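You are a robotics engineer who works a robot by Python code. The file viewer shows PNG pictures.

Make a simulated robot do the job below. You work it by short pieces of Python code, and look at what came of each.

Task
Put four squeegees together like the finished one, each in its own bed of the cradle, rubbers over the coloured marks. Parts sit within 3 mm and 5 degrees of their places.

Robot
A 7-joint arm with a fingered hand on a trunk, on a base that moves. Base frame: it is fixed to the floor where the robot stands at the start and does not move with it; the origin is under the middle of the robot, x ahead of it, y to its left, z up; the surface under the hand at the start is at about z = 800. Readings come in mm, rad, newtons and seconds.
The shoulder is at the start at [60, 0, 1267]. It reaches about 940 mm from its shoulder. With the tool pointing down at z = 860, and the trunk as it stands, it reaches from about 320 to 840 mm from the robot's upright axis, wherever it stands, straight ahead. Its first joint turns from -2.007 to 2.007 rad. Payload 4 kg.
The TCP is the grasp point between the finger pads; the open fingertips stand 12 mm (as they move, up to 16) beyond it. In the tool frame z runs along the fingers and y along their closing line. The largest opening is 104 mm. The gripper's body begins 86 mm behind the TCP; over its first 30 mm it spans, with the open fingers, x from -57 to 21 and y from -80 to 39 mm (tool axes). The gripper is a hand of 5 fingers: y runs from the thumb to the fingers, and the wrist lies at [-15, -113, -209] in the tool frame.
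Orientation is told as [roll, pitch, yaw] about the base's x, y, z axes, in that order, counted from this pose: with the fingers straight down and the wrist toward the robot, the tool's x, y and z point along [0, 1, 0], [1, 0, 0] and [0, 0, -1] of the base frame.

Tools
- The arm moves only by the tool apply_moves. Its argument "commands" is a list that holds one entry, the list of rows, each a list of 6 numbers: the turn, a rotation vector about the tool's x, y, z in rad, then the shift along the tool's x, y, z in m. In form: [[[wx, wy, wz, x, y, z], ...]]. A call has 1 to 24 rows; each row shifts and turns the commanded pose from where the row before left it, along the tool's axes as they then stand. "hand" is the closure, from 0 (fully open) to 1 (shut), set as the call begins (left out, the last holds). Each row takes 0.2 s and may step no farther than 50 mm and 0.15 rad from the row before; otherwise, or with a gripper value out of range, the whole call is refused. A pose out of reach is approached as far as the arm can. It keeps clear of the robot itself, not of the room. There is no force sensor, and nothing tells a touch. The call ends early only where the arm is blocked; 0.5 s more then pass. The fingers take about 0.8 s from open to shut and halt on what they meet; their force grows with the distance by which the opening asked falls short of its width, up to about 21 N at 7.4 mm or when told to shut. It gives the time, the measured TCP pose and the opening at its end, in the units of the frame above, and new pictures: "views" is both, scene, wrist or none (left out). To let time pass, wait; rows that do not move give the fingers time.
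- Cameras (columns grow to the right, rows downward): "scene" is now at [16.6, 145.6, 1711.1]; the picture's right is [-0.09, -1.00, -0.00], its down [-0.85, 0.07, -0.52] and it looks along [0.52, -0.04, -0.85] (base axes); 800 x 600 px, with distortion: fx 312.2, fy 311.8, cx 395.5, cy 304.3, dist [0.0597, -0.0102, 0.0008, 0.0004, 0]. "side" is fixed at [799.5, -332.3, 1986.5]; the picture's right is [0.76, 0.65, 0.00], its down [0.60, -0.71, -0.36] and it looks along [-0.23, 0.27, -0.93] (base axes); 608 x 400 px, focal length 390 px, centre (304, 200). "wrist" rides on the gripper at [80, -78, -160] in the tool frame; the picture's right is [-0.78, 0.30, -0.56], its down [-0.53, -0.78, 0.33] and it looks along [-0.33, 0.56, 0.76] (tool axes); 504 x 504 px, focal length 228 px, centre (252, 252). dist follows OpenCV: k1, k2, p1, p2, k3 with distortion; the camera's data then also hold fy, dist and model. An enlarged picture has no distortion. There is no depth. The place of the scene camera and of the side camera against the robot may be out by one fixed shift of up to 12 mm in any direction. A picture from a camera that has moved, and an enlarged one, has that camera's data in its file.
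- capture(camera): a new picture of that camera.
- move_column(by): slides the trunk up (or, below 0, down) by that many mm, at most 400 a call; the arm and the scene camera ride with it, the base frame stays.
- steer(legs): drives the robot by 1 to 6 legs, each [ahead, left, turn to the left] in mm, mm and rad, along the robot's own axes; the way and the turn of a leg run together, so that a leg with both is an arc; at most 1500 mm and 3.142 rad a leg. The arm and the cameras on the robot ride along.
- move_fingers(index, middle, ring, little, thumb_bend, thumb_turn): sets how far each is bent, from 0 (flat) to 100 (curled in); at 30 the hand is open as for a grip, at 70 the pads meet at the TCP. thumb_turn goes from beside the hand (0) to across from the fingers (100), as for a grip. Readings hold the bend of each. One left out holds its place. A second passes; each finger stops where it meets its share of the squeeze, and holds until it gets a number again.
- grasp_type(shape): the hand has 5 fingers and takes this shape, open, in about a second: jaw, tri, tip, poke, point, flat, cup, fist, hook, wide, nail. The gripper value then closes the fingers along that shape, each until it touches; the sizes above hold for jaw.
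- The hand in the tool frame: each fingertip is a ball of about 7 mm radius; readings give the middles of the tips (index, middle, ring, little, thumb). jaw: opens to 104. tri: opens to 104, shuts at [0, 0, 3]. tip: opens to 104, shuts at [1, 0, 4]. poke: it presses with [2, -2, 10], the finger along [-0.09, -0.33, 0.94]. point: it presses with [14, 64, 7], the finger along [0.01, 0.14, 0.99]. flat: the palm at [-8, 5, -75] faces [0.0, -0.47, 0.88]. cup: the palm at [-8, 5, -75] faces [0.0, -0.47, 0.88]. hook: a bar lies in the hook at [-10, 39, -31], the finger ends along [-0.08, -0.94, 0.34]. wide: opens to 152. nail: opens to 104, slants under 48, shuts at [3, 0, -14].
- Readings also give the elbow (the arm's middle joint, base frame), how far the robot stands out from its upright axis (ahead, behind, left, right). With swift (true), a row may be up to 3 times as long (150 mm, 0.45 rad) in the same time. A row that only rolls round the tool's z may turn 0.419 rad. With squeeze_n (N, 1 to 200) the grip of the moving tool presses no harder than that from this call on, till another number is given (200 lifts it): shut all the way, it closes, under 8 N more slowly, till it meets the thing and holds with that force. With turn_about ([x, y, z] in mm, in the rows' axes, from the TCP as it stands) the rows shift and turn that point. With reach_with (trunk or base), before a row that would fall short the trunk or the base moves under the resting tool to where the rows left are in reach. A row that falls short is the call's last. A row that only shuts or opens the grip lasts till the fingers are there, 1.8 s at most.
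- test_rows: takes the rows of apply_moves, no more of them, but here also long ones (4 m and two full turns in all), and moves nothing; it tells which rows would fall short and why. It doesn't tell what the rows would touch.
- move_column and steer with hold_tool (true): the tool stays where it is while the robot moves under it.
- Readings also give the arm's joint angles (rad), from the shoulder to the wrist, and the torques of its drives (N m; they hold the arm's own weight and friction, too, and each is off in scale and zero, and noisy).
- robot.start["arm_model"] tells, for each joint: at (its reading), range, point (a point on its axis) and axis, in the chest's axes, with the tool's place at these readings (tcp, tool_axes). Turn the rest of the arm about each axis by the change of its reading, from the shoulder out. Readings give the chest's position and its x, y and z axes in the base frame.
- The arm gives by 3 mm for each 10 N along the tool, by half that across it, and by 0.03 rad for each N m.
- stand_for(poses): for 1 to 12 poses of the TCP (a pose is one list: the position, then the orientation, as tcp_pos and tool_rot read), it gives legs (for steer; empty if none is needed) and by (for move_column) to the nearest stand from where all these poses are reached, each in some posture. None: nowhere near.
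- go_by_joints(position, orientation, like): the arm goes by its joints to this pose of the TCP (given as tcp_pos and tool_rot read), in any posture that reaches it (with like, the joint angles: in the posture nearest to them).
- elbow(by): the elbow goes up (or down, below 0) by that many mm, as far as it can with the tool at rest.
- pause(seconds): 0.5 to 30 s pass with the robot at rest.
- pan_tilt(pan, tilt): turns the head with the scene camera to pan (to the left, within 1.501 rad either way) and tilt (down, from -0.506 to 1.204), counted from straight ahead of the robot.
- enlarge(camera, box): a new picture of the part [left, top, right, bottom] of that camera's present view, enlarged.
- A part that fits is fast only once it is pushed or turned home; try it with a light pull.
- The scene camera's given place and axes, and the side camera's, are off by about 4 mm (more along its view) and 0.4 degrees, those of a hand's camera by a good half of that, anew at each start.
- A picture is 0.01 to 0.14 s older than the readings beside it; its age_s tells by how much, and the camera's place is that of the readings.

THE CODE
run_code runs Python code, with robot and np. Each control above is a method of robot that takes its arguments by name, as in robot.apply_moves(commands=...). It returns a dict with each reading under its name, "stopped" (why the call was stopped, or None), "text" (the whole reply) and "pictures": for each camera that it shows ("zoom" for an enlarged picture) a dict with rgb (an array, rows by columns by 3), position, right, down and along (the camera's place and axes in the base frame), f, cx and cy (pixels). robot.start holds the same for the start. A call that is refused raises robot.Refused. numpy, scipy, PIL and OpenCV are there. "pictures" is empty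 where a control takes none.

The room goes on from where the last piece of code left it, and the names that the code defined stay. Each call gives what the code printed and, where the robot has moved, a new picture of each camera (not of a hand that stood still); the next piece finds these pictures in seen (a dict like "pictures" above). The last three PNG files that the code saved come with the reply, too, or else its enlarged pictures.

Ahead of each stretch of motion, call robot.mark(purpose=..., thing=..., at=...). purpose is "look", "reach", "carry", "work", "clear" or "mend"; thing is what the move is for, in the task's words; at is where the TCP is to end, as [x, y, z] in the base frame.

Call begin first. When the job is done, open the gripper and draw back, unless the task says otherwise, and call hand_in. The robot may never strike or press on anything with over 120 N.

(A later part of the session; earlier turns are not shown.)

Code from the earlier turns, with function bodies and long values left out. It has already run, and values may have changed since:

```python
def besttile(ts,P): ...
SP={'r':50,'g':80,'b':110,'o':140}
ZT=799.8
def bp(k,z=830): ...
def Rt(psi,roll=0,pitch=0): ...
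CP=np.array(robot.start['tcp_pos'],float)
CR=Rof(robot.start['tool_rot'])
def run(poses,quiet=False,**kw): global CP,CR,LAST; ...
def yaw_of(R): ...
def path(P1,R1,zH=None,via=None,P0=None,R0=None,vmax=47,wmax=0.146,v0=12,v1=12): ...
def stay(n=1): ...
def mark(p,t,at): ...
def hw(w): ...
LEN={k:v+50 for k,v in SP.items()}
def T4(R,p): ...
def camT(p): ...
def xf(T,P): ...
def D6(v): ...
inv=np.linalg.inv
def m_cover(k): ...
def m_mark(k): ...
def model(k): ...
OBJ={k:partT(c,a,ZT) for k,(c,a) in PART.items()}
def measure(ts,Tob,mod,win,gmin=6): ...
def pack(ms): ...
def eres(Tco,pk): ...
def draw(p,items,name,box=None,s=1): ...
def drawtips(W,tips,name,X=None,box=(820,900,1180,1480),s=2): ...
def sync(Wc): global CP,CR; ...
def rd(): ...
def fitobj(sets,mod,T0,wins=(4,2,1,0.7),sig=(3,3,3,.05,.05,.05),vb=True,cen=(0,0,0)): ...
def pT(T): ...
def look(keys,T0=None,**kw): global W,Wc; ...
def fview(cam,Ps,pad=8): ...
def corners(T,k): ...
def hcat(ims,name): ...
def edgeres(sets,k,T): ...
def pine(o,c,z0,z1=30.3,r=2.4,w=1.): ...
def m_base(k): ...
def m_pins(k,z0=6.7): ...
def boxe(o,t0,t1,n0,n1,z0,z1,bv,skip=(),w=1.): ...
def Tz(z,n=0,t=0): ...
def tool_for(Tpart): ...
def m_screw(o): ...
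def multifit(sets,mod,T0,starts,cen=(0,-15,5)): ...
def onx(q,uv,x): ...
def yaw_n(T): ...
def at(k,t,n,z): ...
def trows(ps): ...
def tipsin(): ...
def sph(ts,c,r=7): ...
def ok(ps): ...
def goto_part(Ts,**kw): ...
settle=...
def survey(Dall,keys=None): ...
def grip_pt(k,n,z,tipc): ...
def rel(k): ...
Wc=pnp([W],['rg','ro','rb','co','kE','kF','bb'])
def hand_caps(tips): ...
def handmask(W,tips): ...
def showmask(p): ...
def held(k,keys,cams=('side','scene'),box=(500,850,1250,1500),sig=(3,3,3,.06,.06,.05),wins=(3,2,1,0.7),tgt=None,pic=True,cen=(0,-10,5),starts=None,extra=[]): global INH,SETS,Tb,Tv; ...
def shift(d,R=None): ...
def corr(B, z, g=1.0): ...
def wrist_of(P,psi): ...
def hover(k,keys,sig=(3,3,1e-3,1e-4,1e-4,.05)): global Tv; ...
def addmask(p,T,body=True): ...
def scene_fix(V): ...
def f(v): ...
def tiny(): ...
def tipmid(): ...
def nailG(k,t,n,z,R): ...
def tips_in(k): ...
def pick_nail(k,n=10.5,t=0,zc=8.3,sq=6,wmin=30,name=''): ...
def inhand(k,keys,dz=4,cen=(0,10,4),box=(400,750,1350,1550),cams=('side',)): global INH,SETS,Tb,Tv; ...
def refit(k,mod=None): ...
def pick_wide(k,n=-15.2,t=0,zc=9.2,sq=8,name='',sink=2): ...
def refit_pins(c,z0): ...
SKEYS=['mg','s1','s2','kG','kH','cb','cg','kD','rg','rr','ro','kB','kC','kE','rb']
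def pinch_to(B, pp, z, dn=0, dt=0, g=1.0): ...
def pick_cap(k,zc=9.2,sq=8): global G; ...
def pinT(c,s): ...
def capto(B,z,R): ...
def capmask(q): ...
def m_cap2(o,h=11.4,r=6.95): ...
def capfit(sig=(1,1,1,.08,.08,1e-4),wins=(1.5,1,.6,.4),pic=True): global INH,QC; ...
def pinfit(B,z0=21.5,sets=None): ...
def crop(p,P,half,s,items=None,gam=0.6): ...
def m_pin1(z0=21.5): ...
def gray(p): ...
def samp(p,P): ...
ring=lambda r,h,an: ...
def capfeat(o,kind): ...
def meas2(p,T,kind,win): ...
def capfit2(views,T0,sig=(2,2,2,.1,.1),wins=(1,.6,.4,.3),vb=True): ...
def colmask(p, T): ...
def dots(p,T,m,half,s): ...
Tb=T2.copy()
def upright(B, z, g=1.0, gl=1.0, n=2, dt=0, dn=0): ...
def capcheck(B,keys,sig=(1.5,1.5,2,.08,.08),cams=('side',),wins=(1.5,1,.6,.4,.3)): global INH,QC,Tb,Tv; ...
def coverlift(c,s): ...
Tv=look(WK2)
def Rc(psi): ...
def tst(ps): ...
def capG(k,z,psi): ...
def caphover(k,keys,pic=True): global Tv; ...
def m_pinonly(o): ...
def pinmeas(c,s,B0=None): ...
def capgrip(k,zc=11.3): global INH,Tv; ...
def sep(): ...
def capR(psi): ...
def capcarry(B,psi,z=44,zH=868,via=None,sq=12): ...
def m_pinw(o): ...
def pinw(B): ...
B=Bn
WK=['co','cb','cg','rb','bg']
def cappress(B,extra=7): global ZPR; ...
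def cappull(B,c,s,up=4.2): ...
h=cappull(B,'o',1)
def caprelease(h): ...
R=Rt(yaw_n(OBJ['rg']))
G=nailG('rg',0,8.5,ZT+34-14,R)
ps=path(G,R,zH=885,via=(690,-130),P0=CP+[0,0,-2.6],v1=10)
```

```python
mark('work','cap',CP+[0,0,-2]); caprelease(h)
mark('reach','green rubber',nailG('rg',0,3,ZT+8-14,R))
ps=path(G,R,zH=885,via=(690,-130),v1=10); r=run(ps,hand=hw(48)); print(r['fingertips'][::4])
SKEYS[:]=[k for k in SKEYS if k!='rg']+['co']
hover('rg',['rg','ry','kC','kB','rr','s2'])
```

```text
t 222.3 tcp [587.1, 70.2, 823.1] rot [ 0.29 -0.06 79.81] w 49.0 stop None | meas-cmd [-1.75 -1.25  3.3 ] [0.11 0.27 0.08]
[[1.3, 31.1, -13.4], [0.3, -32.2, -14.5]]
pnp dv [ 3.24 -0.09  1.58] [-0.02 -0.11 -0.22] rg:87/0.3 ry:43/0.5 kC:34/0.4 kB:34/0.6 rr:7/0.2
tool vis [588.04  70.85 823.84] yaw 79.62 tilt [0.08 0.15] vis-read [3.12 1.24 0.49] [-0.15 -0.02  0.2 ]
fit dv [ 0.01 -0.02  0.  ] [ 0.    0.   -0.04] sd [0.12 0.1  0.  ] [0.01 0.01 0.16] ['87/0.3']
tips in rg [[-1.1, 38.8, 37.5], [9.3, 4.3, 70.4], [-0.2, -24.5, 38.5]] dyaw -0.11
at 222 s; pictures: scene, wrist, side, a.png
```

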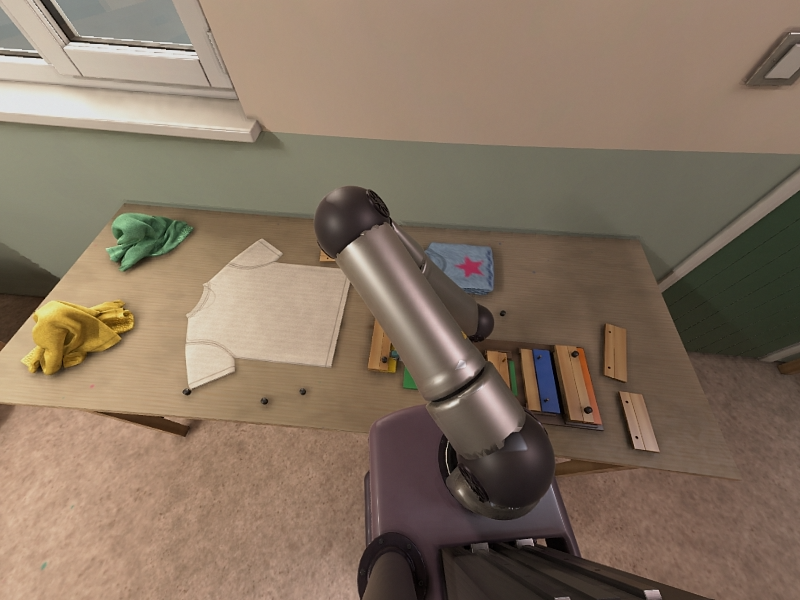

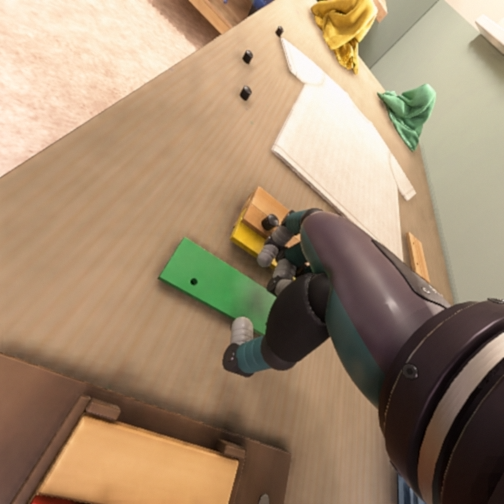

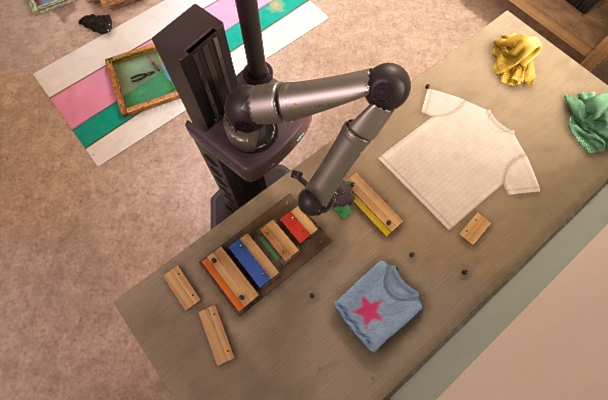

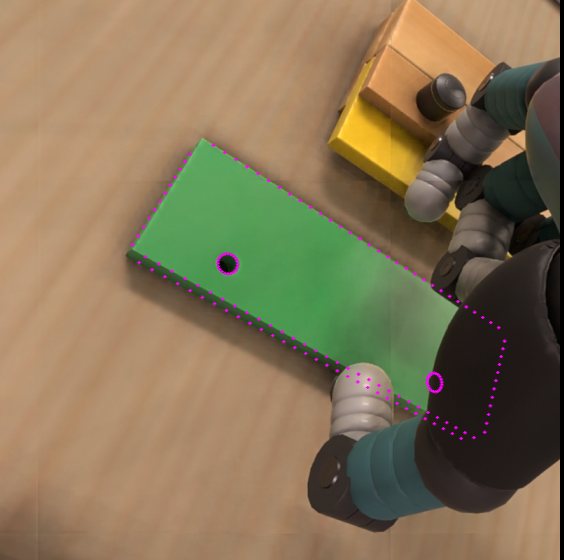

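```python
tp=tips_in('rg'); Rg=OBJ['rg'][:3,:3]; dt=-tp[:,0].mean()
ps=[(CP+Rg@np.array([dt,n-tp[0,1],z-tp[0,2]]),CR) for n,z in ((39.5,26),(39.5,17),(38.8,12.5),(35.8,9.8),(34,8.1))]
r=run(ps); print(r['fingertips'][::4],r['joint torques'])
Tv=look(['ry','kC','kB','rr','s2','br']); sync(Wc); T0=OBJ['rg'].copy()
OBJ['rg']=multifit([Wc],model('rg'),T0,[(0,n,0,0,0,0) for n in (0,-2,-4,-6)],cen=(0,10,3))
print(pT(inv(T0)@OBJ['rg']))
OBJ['rg']=fitobj([Wc],model('rg'),T0@Tz(0,(inv(T0)@OBJ['rg'])[1,3]),wins=(3,1.5,.8),sig=(3,3,1e-3,1e-4,1e-4,.05)); print(pT(inv(T0)@OBJ['rg'])); rel('rg')
hcat([draw(Wc[0],[(OBJ['rg'],model('rg')),(OBJ['ry'],model('ry'))],None,box=(550,700,1300,1500),s=1.2)],'a.png')
```

```text
t 223.8 tcp [585.4, 67.1, 794.2] rot [-0.34 -0.23 79.87] w 47.2 stop None | meas-cmd [-2.38  1.12 -0.26] [ 0.08 -0.53  0.25]
[[0.3, 31.8, -13.8], [0.4, -30.3, -13.9]] [1.69, -9.03, -3.72, 1.53, -0.13, 0.18, -0.02]
pnp dv [ 1.77 -1.08  0.94] [-0.05  0.06 -0.16] ry:20/0.7 kC:31/0.4 kB:30/0.5 br:35/0.1
tool vis [588.28  67.84 794.99] yaw 79.50 tilt [ 0.11 -0.42] vis-read [1.72 1.53 0.77] [-0.09 -0.14  0.07]
[42, 42, 42, 14]
(array([ 0.06,  0.27, -0.94]), array([ 1.3 , -1.06, -0.73]))
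fit dv [-0.49 -0.59  0.  ] [ 0.    0.   -0.23] sd [0.11 0.12 0.  ] [0.01 0.01 0.19] ['86/0.4']
(array([-0.49, -0.32,  0.  ]), array([ 0.  ,  0.  , -0.23]))
tips in rg [[1.0, 36.9, 9.1], [10.1, 1.6, 41.6], [0.9, -25.2, 9.0]] dyaw -0.01
at 224 s; pictures: scene, wrist, side, a.png
```

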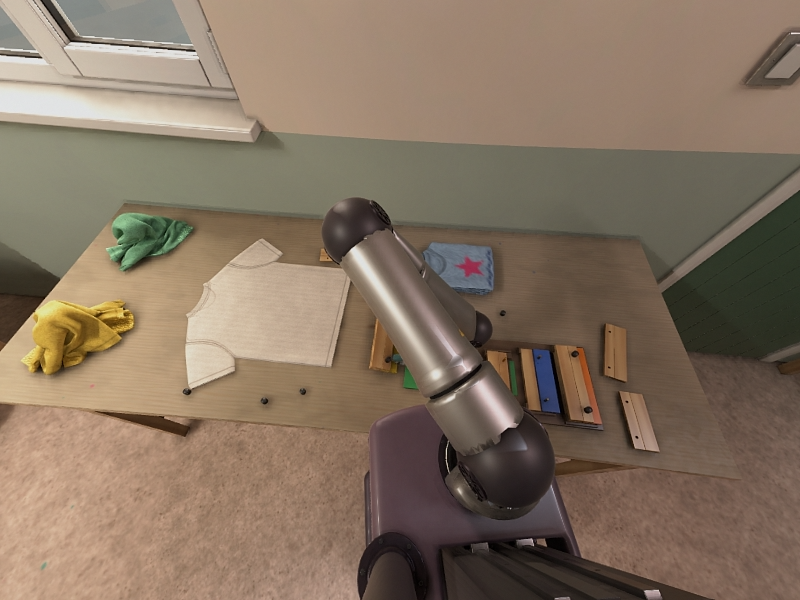

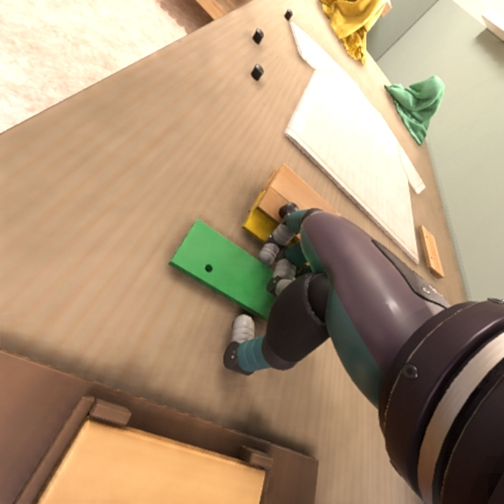

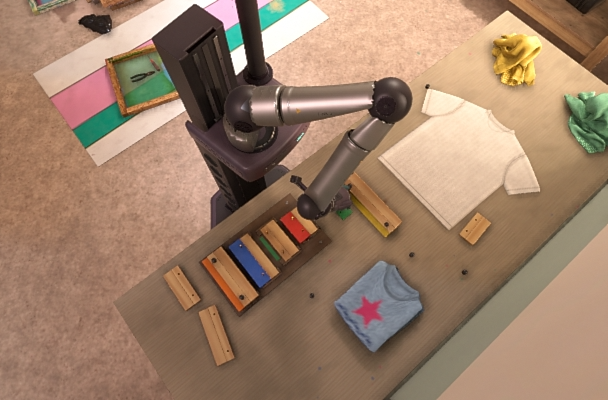

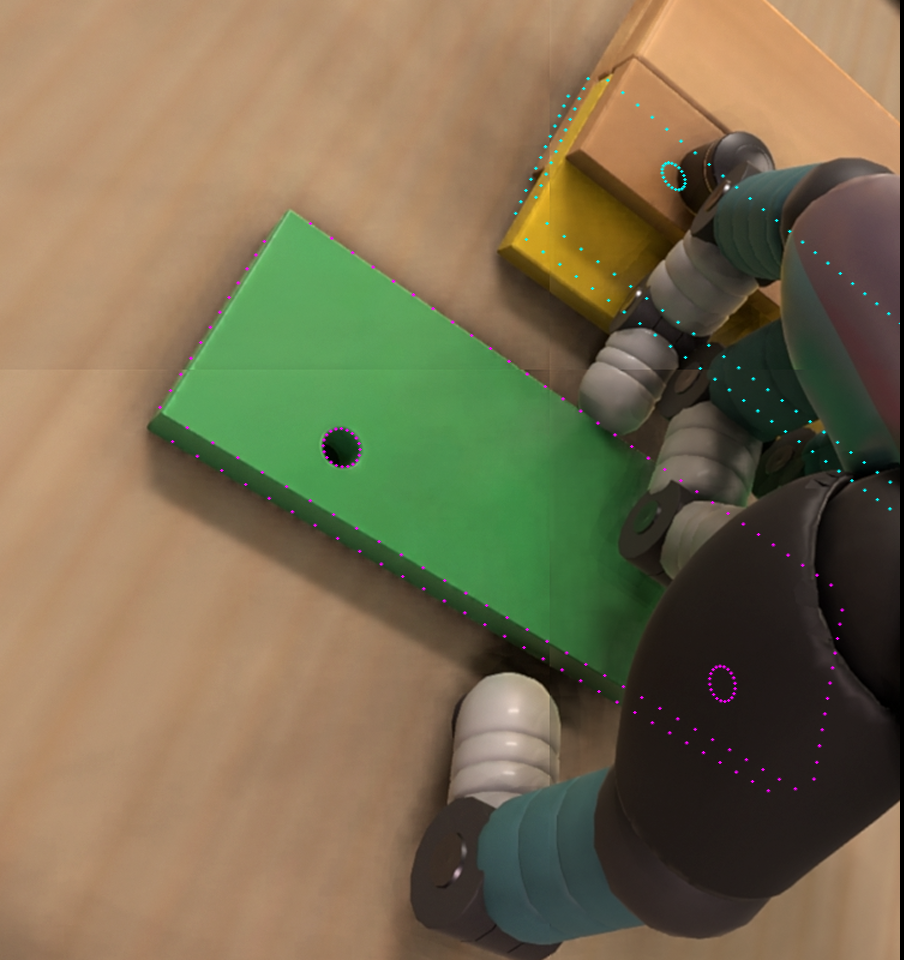

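```python
Ty0=OBJ['ry'].copy()
Vs=[addmask(p,Tv) for p in fview('side',corners(OBJ['ry'],'ry'))]; Vc=[addmask(p,Tv) for p in scene_fix(fview('scene',corners(OBJ['ry'],'ry')))]
Ty=multifit([Wc,Vs,Vc],model('ry'),Ty0,[(0,n,z,rx,0,rz) for n,z,rx in ((0,0,0),(0,0,-.1),(3,0,0),(-3,0,0)) for rz in (0,.03,-.03)],cen=(0,11,0)); print(pT(inv(Ty0)@Ty))
hcat([draw(besttile(V,Ty[:3,3])[0],[(Ty,model('ry')),(Ty0,model('ry'))],None,s=2) for V in (Vs,Vc)],'a.png')
hcat([crop(Wc[0],xf(Ty0,[85,15,5]),200,2.4,gam=.7)],'b.png')
```

```text
pnp dv [ 0.52  0.08 -0.04] [ 0.01  0.01 -0.  ] mg:57/0.2 kG:34/0.1 cb:197/0.1 cg:75/0.1 kB:34/0.2 kC:34/0.2 rb:180/0.1 co:186/0.2
[78, 73, 71, 71, 70, 68, 67, 67, 62, 42, 36, 29]
(array([ 0.34, -4.  , -9.38]), array([-17.79,  -4.98,   1.93]))
at 224 s; pictures: a.png, b.png
```

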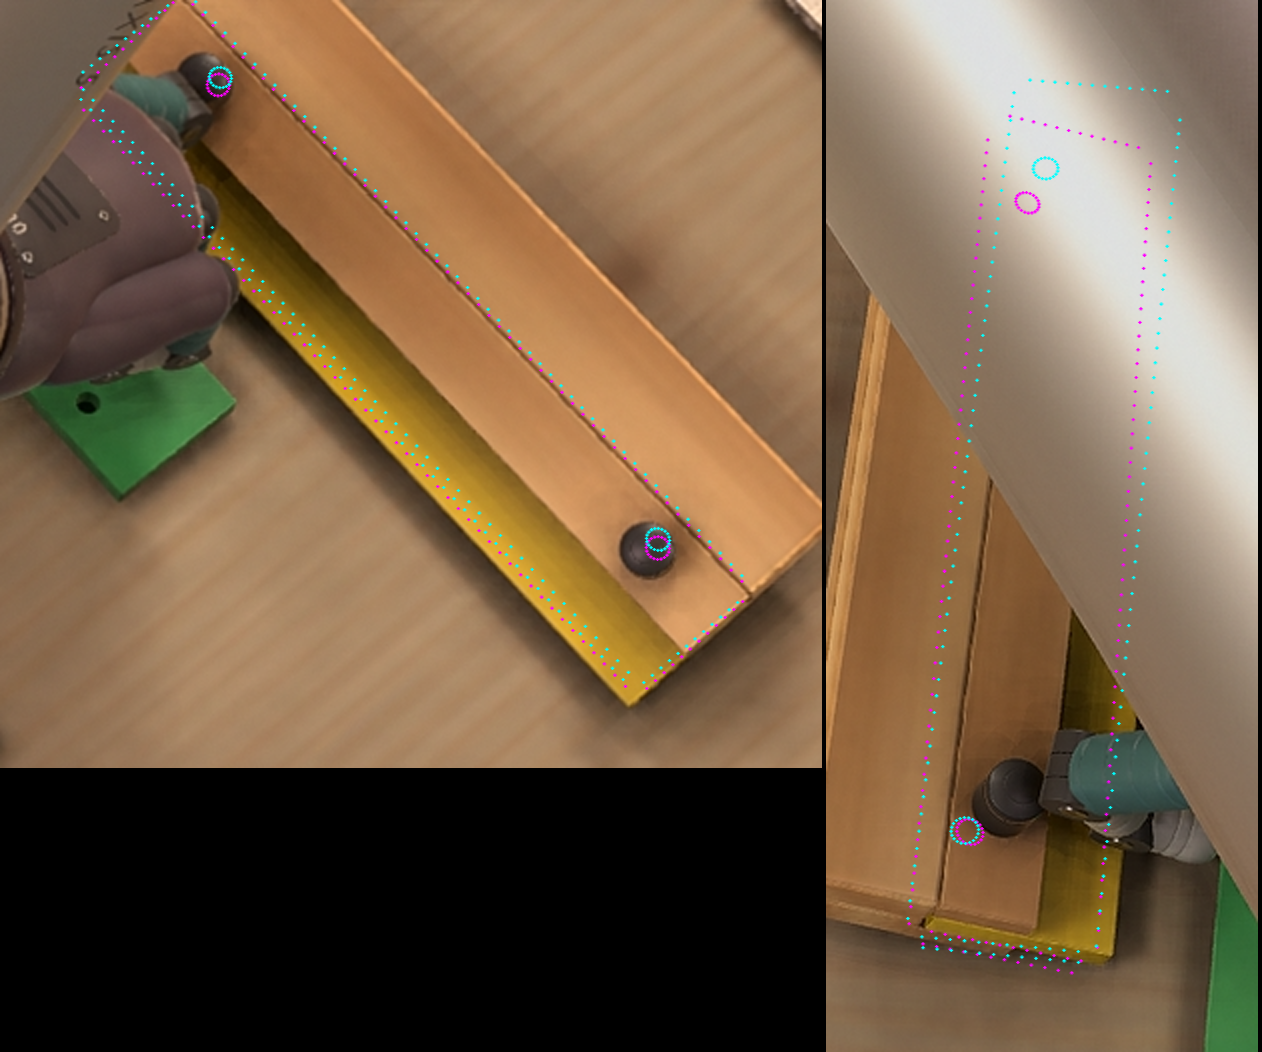

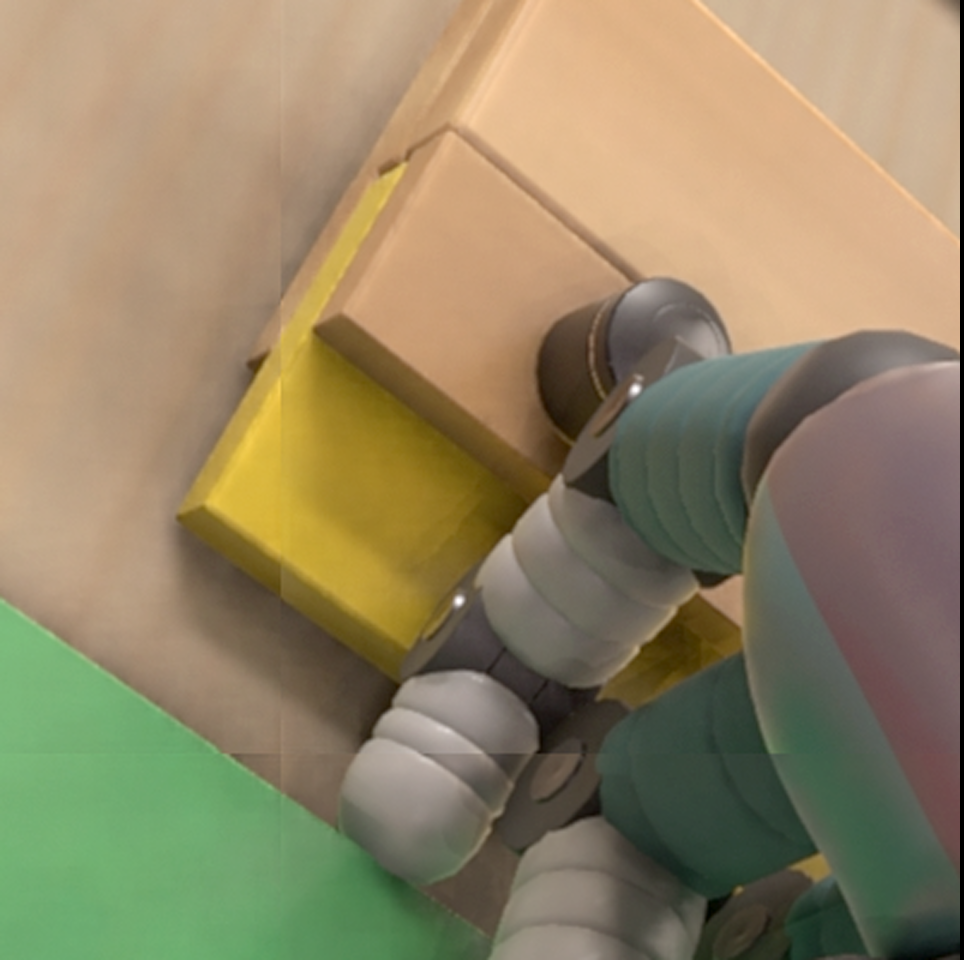

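```python
mark('mend','green rubber',CP+Rg@[0,-6,-1])
r=run([shift(Rg@[-0.3,-2,0.0]),shift(Rg@[-0.6,-4,-0.3]),shift(Rg@[-0.9,-6,-0.8])]); print(r['fingertips'][::4],r['joint torques'])
Tv=look(['kC','kB','rr','s2','br']); sync(Wc); T0=OBJ['rg'].copy()
T=multifit([Wc],model('rg'),T0,[(0,n,0,0,0,0) for n in (0,-2,-4,-6)],cen=(0,10,3)); print(pT(inv(T0)@T))
OBJ['rg']=fitobj([Wc],model('rg'),T0@Tz(0,(inv(T0)@T)[1,3]),wins=(3,1.5,.8),sig=(3,3,1e-3,1e-4,1e-4,.05)); print(pT(inv(T0)@OBJ['rg'])); rel('rg')
hcat([draw(Wc[0],[(OBJ['rg'],model('rg')),(OBJ['ry'],model('ry'))],None,box=(550,700,1300,1500),s=1.2)],'a.png')
```

```text
t 224.9 tcp [585.9, 62.3, 794.5] rot [-0.17  0.   79.93] w 48.4 stop None | meas-cmd [-0.43  0.2   0.31] [-0.14  0.25  0.43]
[[1.5, 31.5, -13.1], [1.2, -31.1, -15.0]] [2.24, -8.06, -4.52, 2.2, -0.21, 0.88, -0.04]
pnp dv [ 2.89 -1.24  1.74] [-0.08 -0.   -0.11] kC:31/0.6 kB:32/0.5 br:37/0.1
tool vis [586.85  63.69 795.15] yaw 79.59 tilt [-0.03 -0.27] vis-read [2.74 2.11 0.68] [-0.12 -0.06  0.04]
[42, 41, 39, 23]
(array([ 0.5 , -4.01, -2.82]), array([ 2.21, -0.31,  0.28]))
fit dv [-0.29 -1.6   0.  ] [0.   0.   0.39] sd [0.12 0.12 0.  ] [0.01 0.01 0.19] ['85/0.4']
(array([-0.29, -5.61,  0.  ]), array([0.  , 0.  , 0.39]))
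tips in rg [[-0.3, 37.9, 8.5], [9.8, 3.0, 41.8], [-0.4, -24.7, 10.3]] dyaw -0.31
at 225 s; pictures: scene, wrist, side, a.png
```

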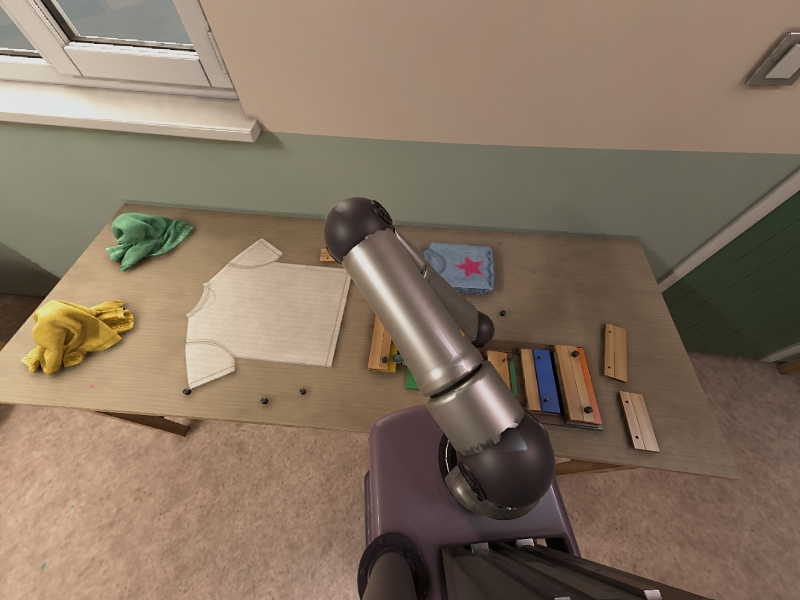

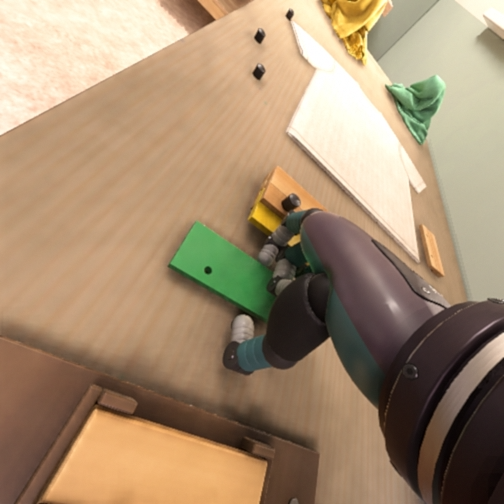

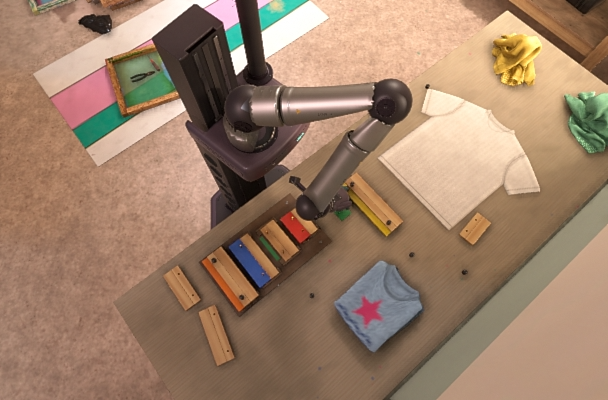

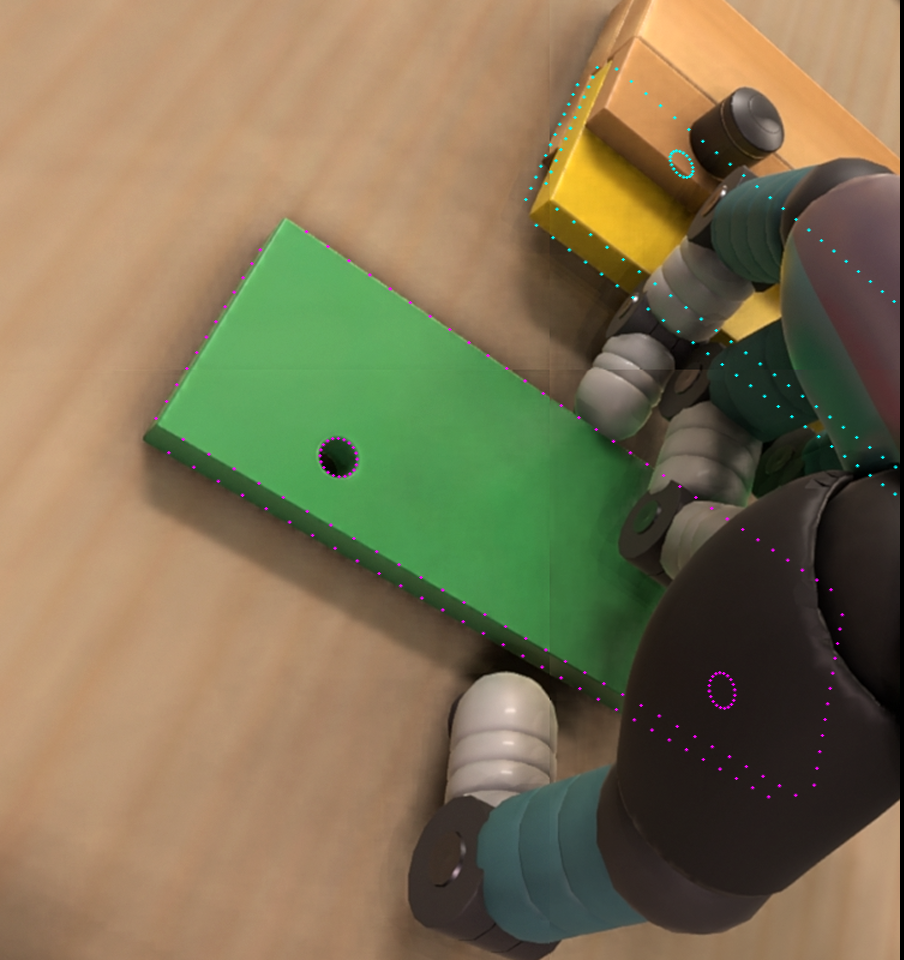

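```python
mark('reach','green rubber',CP+[0,0,-1.4])
r=run([shift([0,0,-1.5])]); r=run(stay(),hand=1,squeeze_n=5); print(r['fingertips'][::4])
mark('carry','green rubber',bp('g',810))
G=CP.copy(); r=run([(G+[0,0,z]+Rg@[0,-z/8,0],CR) for z in (5,12,20,30)]); print(r['fingertips'][::4],sep())
Tv=look(['kC','kB','ry','s2','br']); sync(Wc)
T0=OBJ['rg'].copy(); T0[:3,3]+=Tv[:3,3]-G; SETS=[Wc,[addmask(p,Tv) for p in fview('side',corners(T0,'rg'))],[addmask(p,Tv) for p in scene_fix(fview('scene',corners(T0,'rg')))]]
Tb=multifit(SETS,model('rg'),T0,[(0,n,z,0,ry,0) for n in (0,3) for z in (0,3) for ry in (-.04,0,.04)],cen=(0,10,4)); INH=inv(Tv)@Tb; print(pT(inv(T0)@Tb)); tipsin()
hcat([draw(Wc[0],[(Tb,model('rg'))],None,box=(500,750,1300,1500),s=0.8)]+[draw(besttile(V,Tb[:3,3])[0],[(Tb,model('rg'))],None,s=1.4) for V in SETS[1:]],'a.png')
```

```text
t 225.4 tcp [585.8, 62.1, 794.5] rot [-0.17  0.   79.93] w 48.4 stop None | meas-cmd [-1.05 -1.59  0.85] [0.   0.1  0.34]
t 226.2 tcp [586.1, 59.9, 792.4] rot [-0.11 -0.29 79.7 ] w 43.5 stop None | meas-cmd [-0.75 -3.79 -1.25] [0.29 0.1  0.11]
[[2.0, 29.2, -15.7], [0.7, -26.4, -15.0]]
t 227.7 tcp [585.6, 55.4, 818.2] rot [-0.11 -0.17 79.81] w 37.5 stop None | meas-cmd [-0.59 -4.6  -5.45] [0.18 0.12 0.23]
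[[2.1, 27.2, -14.4], [1.7, -24.8, -15.3]] 52.009326086770244
pnp dv [ 0.11 -0.35  1.27] [ 0.06  0.68 -0.47] kC:34/0.5 kB:32/0.5 ry:44/0.4 s2:12/0.3 br:50/0.2
tool vis [585.99  57.29 819.57] yaw 79.61 tilt [ 0.14 -1.02] vis-read [2.55 1.51 0.64] [ 0.11 -0.81  0.17]
pnp dv [0.4  0.08 0.05] [ 0.01  0.01 -0.01] mg:54/0.2 kG:20/0.2 cb:197/0.1 cg:75/0.1 kB:34/0.2 kC:34/0.2 rb:180/0.1 co:184/0.2
[55, 55, 55, 55, 29, 28, 21, 20, 14, 14, 13, 11]
(array([-0.73, -2.72, -1.38]), array([-0.14, -1.56, -0.13]))
tips in part [[-0.2, 36.3, 9.8], [11.9, 5.4, 52.5], [0.0, -15.8, 10.3]]
at 228 s; pictures: scene, wrist, side, a.png
```

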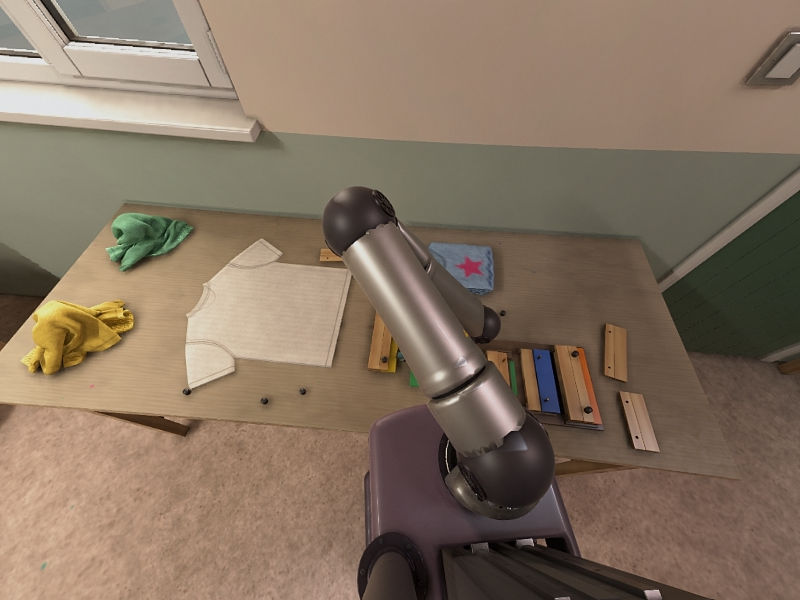

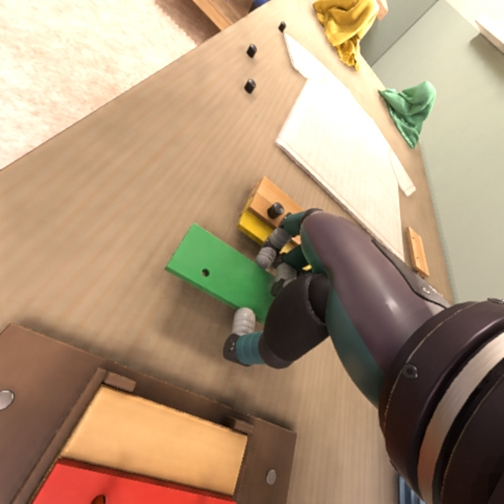

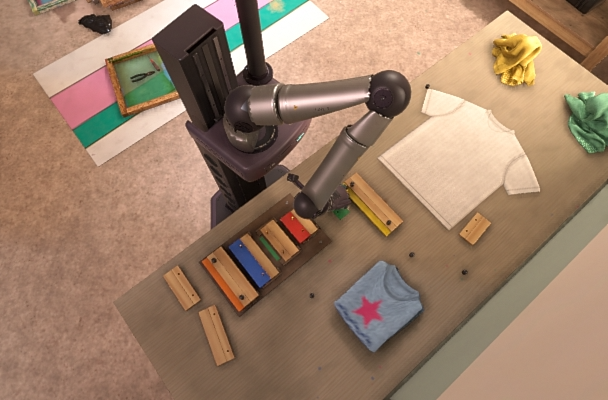

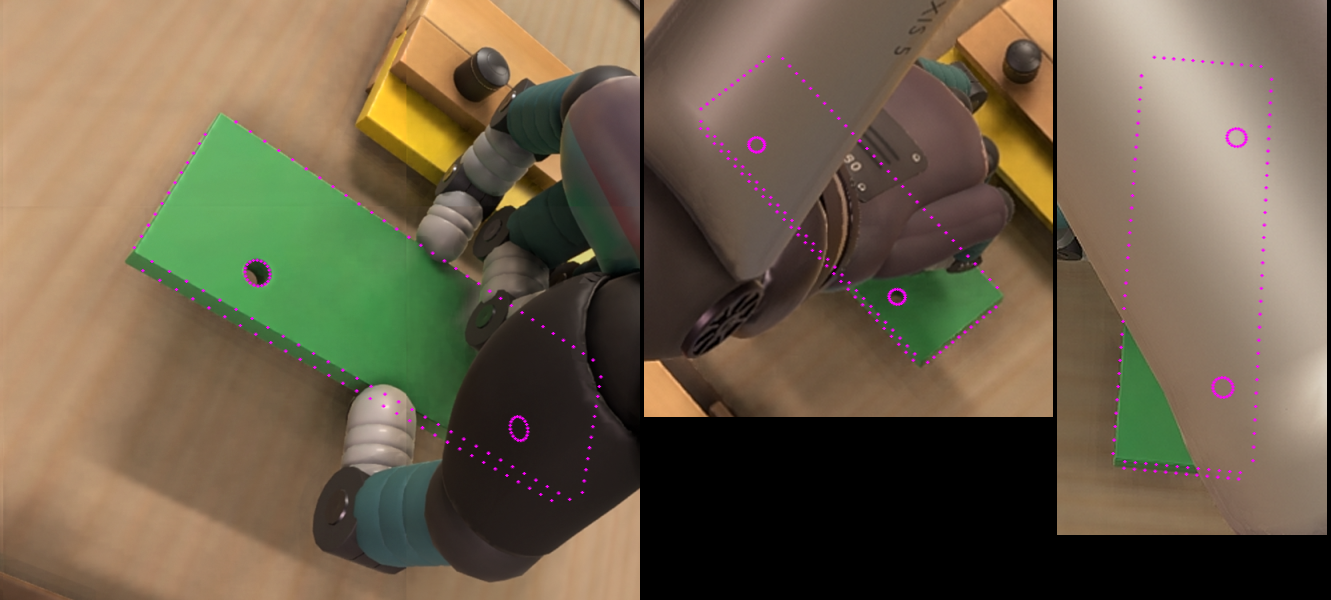

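```python
OBJ['ry']=fitobj([[addmask(p,Tv) for p in fview('side',corners(Ty0,'ry'))],Wc],model('ry'),Ty0,wins=(3,2,1,.7),sig=(3,3,1e-3,1e-4,1e-4,.05)); print('finished one moved',pT(inv(Ty0)@OBJ['ry']))
Tv=look(['kC','kB','s2','br','rr']); sync(Wc); Tb=fitobj([Wc,SETS[1]],model('rg'),Tv@INH,wins=(2,1,.7),sig=(3,3,3,.06,.06,.05),cen=(0,10,4)); INH=inv(Tv)@Tb; tipsin()
refit_pins('g',6.7); B=OBJ['bg'].copy()
G,R=tool_for(B@Tz(39)); print(G,yaw_of(R))
ps=path(G,R,zH=885,via=(690,-45),v0=14,v1=8,vmax=40)
if ok(ps):
    r=run(ps); print(r['fingertips'][::4])
    WK=['rb','co','rr','mg','bb','kG']; held('rg',WK,tgt=B,cen=(0,10,4),extra=[(B,m_pins('g'))]); tipsin()
```

```text
fit dv [-2.06  0.17 -0.  ] [ 0.   -0.   -0.04] sd [0.18 0.14 0.  ] [0.01 0.01 0.12] ['113/0.1', '44/0.2']
finished one moved (array([-2.06,  0.17, -0.  ]), array([ 0.  , -0.  , -0.04]))
pnp dv [ 3.16 -0.14  1.75] [ 0.12 -0.12 -0.1 ] kC:34/0.5 kB:32/0.4 s2:12/0.3 br:49/0.2 rr:61/1.3
tool vis [586.31  57.54 819.3 ] yaw 79.63 tilt [ 0.03 -0.14] vis-read [2.86 1.76 0.37] [0.   0.07 0.18]
fit dv [-0.15 -0.5   0.97] [-0.43 -0.47 -0.21] sd [0.23 0.34 0.66] [0.61 0.78 0.38] ['76/0.3', '48/0.1']
tips in part [[-0.1, 36.7, 9.1], [12.5, 5.6, 51.4], [0.3, -15.3, 9.2]]
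pnp dv [0.41 0.08 0.05] [ 0.01  0.01 -0.01] mg:54/0.2 kG:20/0.2 cb:197/0.1 cg:75/0.1 kB:34/0.2 kC:34/0.2 rb:180/0.1 co:184/0.2
fit dv [-0.06  0.05  0.  ] [-0.    0.    0.02] sd [0.15 0.12 0.  ] [0.01 0.01 0.16] ['104/0.1', '41/0.1']
bg (array([ 0.28,  0.63, -0.  ]), array([-0.  ,  0.  ,  0.02]))
[ 531.5  -165.31  840.8 ] -100.25333099102265
t 233.0 tcp [531.3, -166.6, 839.1] rot [   0.86   -1.09 -100.15] w 37.5 stop None | meas-cmd [-0.2  -1.29 -1.7 ] [-0.16  0.23  0.1 ]
[[2.1, 27.2, -14.4], [1.7, -24.8, -15.3]]
pnp dv [ 1.3   4.39 -1.14] [ 0.09 -0.12 -0.08] rb:94/0.3 co:94/0.2 rr:97/0.3 bb:49/1.3 kG:15/0.3
tool vis [ 531.67 -165.26  839.9 ] yaw -100.33 tilt [-1.16 -0.81] vis-read [-1.9   3.89 -0.1 ] [ 0.   -0.08  0.15]
pnp dv [0.23 0.13 0.06] [ 0.02  0.02 -0.01] cb:198/0.1 cg:75/0.1 kB:34/0.2 kC:34/0.2 rb:111/0.2 co:189/0.2
fit dv [-0.24  0.05 -0.07] [0.13 0.46 0.32] sd [0.18 0.24 0.51] [0.44 0.7  0.33] ['70/0.3', '51/0.1', '5/0.1']
rel. to target (array([-0.39, -0.03, 37.99]), array([0.23, 0.4 , 0.24]))
holes rel pins [[-0.39, 0.13, 37.71], [-0.39, -0.2, 38.27]]
tips in part [[0.2, 36.7, 9.1], [12.3, 5.5, 51.6], [0.4, -15.3, 9.3]]
at 233 s; pictures: scene, wrist, side, a.png
```

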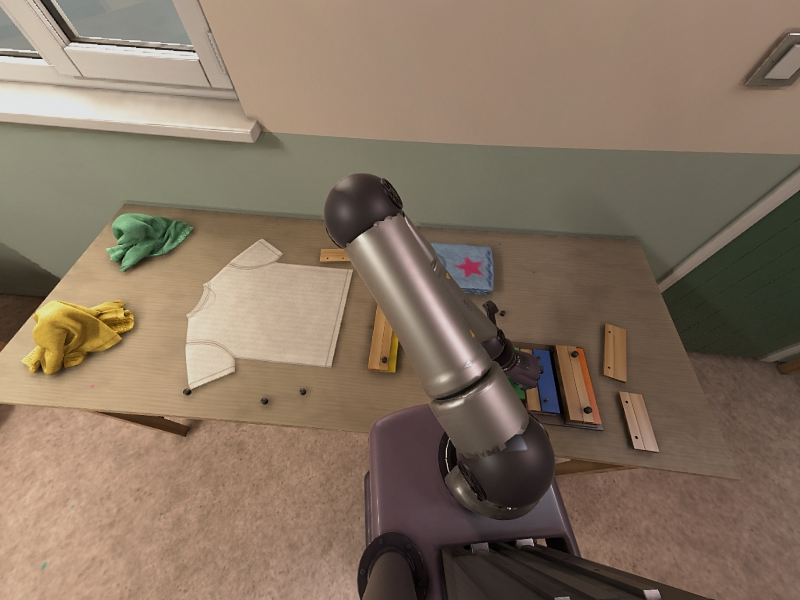

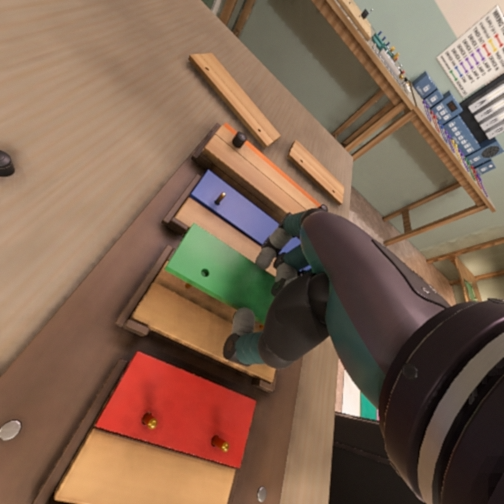

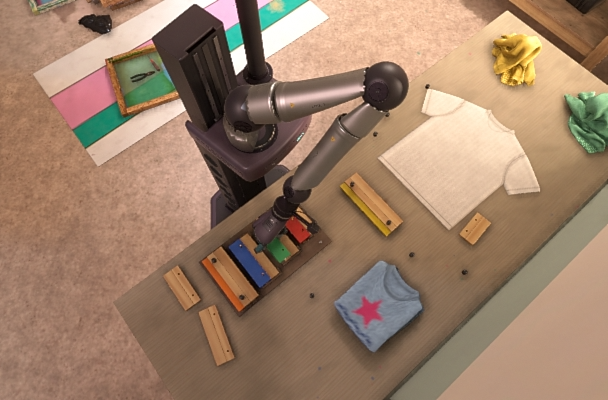

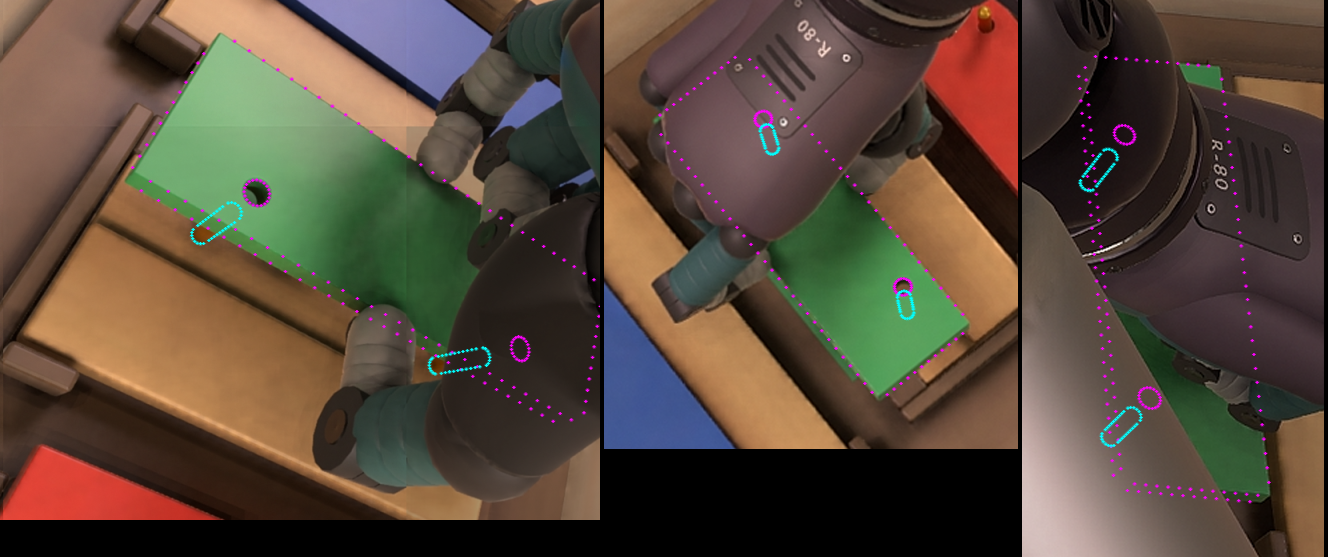

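```python
WK=['rb','co','rr','kG']
d=corr(B,25,0.7); r=run([shift(d*[1,1,.35]),shift(d*[1,1,.7]),shift(d)])
held('rg',WK,tgt=B,cen=(0,10,4),extra=[(B,m_pins('g'))],cams=('side',)); tipsin()
```

```text
t 234.0 tcp [531.9, -166.2, 827.3] rot [   0.86   -1.09 -100.15] w 37.5 stop None | meas-cmd [ 0.5  -0.97  0.38] [-0.07  0.16  0.17]
pnp dv [1.67 4.03 0.01] [ 0.16 -0.11  0.01] rb:89/0.5 co:95/0.3 rr:102/0.3 kG:13/0.4
tool vis [ 532.6  -164.93  827.34] yaw -100.35 tilt [-1.14 -0.88] vis-read [-2.46  2.75 -0.61] [-0.09 -0.12  0.12]
fit dv [-0.07 -0.11  0.39] [ 0.06 -0.5  -0.17] sd [0.15 0.32 0.6 ] [0.42 0.81 0.45] ['70/0.3', '52/0.1']
rel. to target (array([-1.29, -0.63, 25.81]), array([ 0.26, -0.03,  0.05]))
holes rel pins [[-1.29, -0.59, 25.83], [-1.29, -0.66, 25.79]]
tips in part [[0.2, 36.8, 8.7], [12.8, 5.7, 51.1], [0.6, -15.2, 8.9]]
at 234 s; pictures: scene, wrist, side, a.png
```

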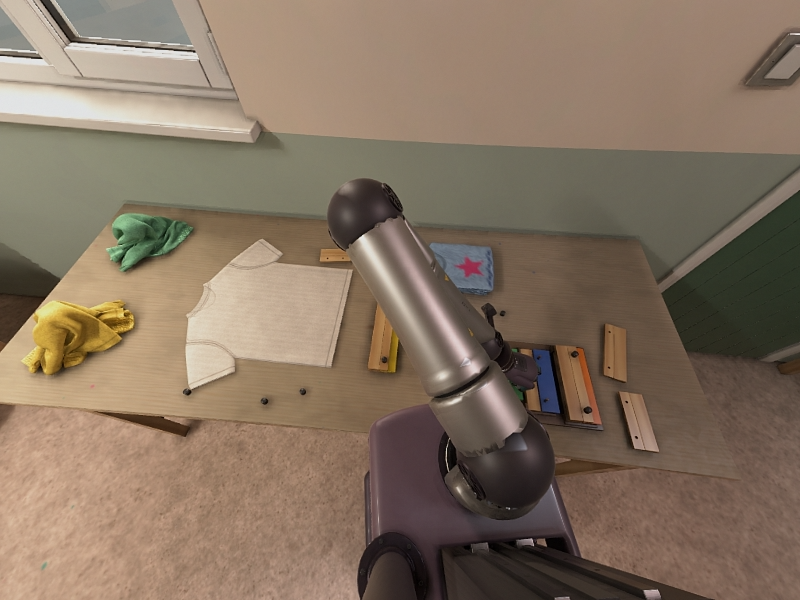

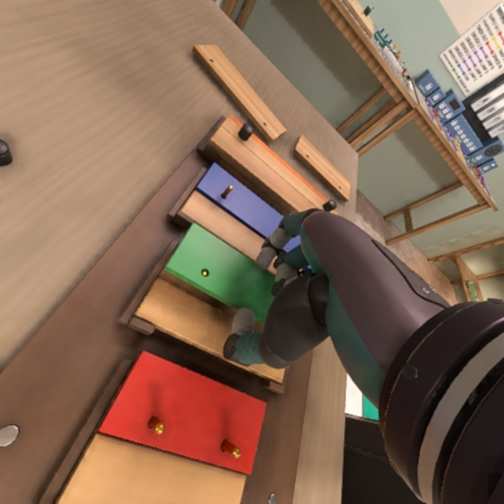

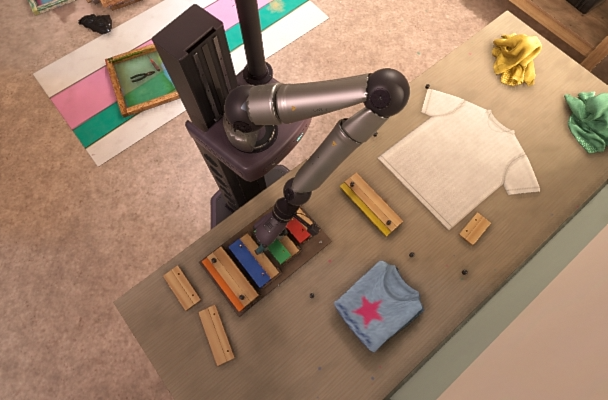

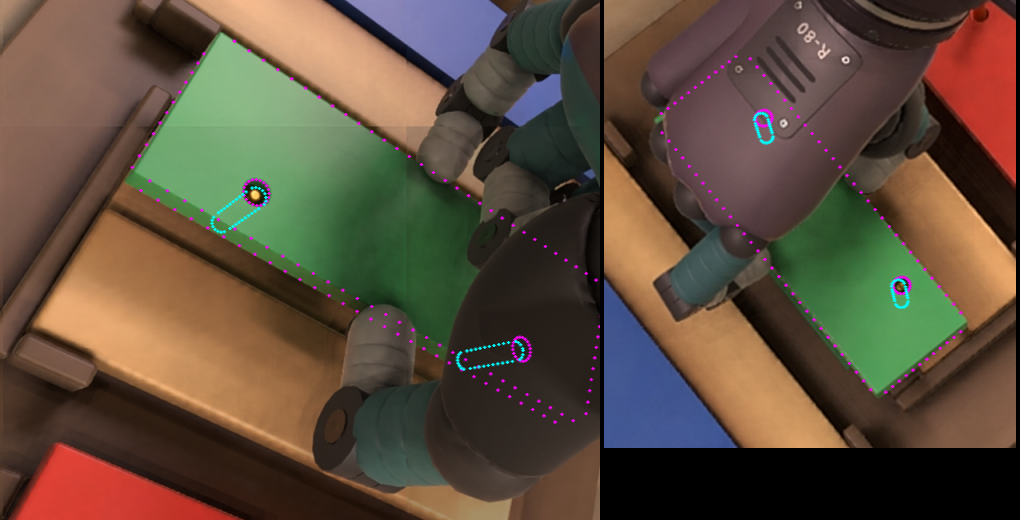

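```python
d=corr(B,10.8,0.7); r=run([shift(d*[.7,.7,.4]),shift(d*[1,1,.8]),shift(d)]); print(r['fingertips'][::4],r['joint torques'])
mark('clear','green rubber',CP+[0,0,30]); r=run(stay(),hand=hw(47),quiet=True); print(r['fingertips'][::4])
psi=yaw_n(OBJ['cb'])-180; R=Rt(psi); G=at('cb',0,-15,ZT+48); print(psi,G)
mark('reach','blue cover',at('cb',0,-15,ZT+12))
ps=path(G,R,zH=880,v0=10,v1=10)
if ok(ps): r=run(ps)
OBJ['rg']=B@Tz(7.2); hcat(settle('rg'),'b.png')
```

```text
t 234.9 tcp [529.7, -166.8, 814.3] rot [   0.97   -0.97 -100.15] w 37.5 stop None | meas-cmd [-1.93 -1.6   1.97] [0.01 0.1  0.19]
[[2.1, 27.2, -14.4], [1.7, -24.8, -15.3]] [1.75, -9.41, -3.92, 2.86, -0.02, -0.19, 0.07]
[[0.9, 31.0, -14.2], [1.1, -31.3, -14.3]]
-115.19935140664924 [ 583.18 -466.98  847.8 ]
t 239.4 tcp [584.6, -469.1, 848.5] rot [  -0.34    0.   -114.53] w 46.1 stop None | meas-cmd [ 1.42 -2.12  0.7 ] [0.14 0.31 0.67]
pnp dv [ 0.19 -0.11  0.12] [-0.    0.03 -0.01] s1:24/0.1 cb:144/0.1 cg:75/0.1 rr:66/0.3 kB:34/0.2 kC:34/0.2 kE:34/0.1 co:104/0.3
fit dv [ 1.63  0.58 -2.75] [2.71 2.61 0.22] sd [0.34 0.51 0.68] [3.77 1.22 0.41] ['38/0.1', '18/0.3']
rg rel (array([1.91, 1.2 , 4.45]), array([2.72, 2.6 , 0.3 ]))
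rg flat (array([0.83, 1.17, 7.2 ]), array([-0.  ,  0.  ,  0.52]))
at 239 s; pictures: scene, wrist, side, b.png
```

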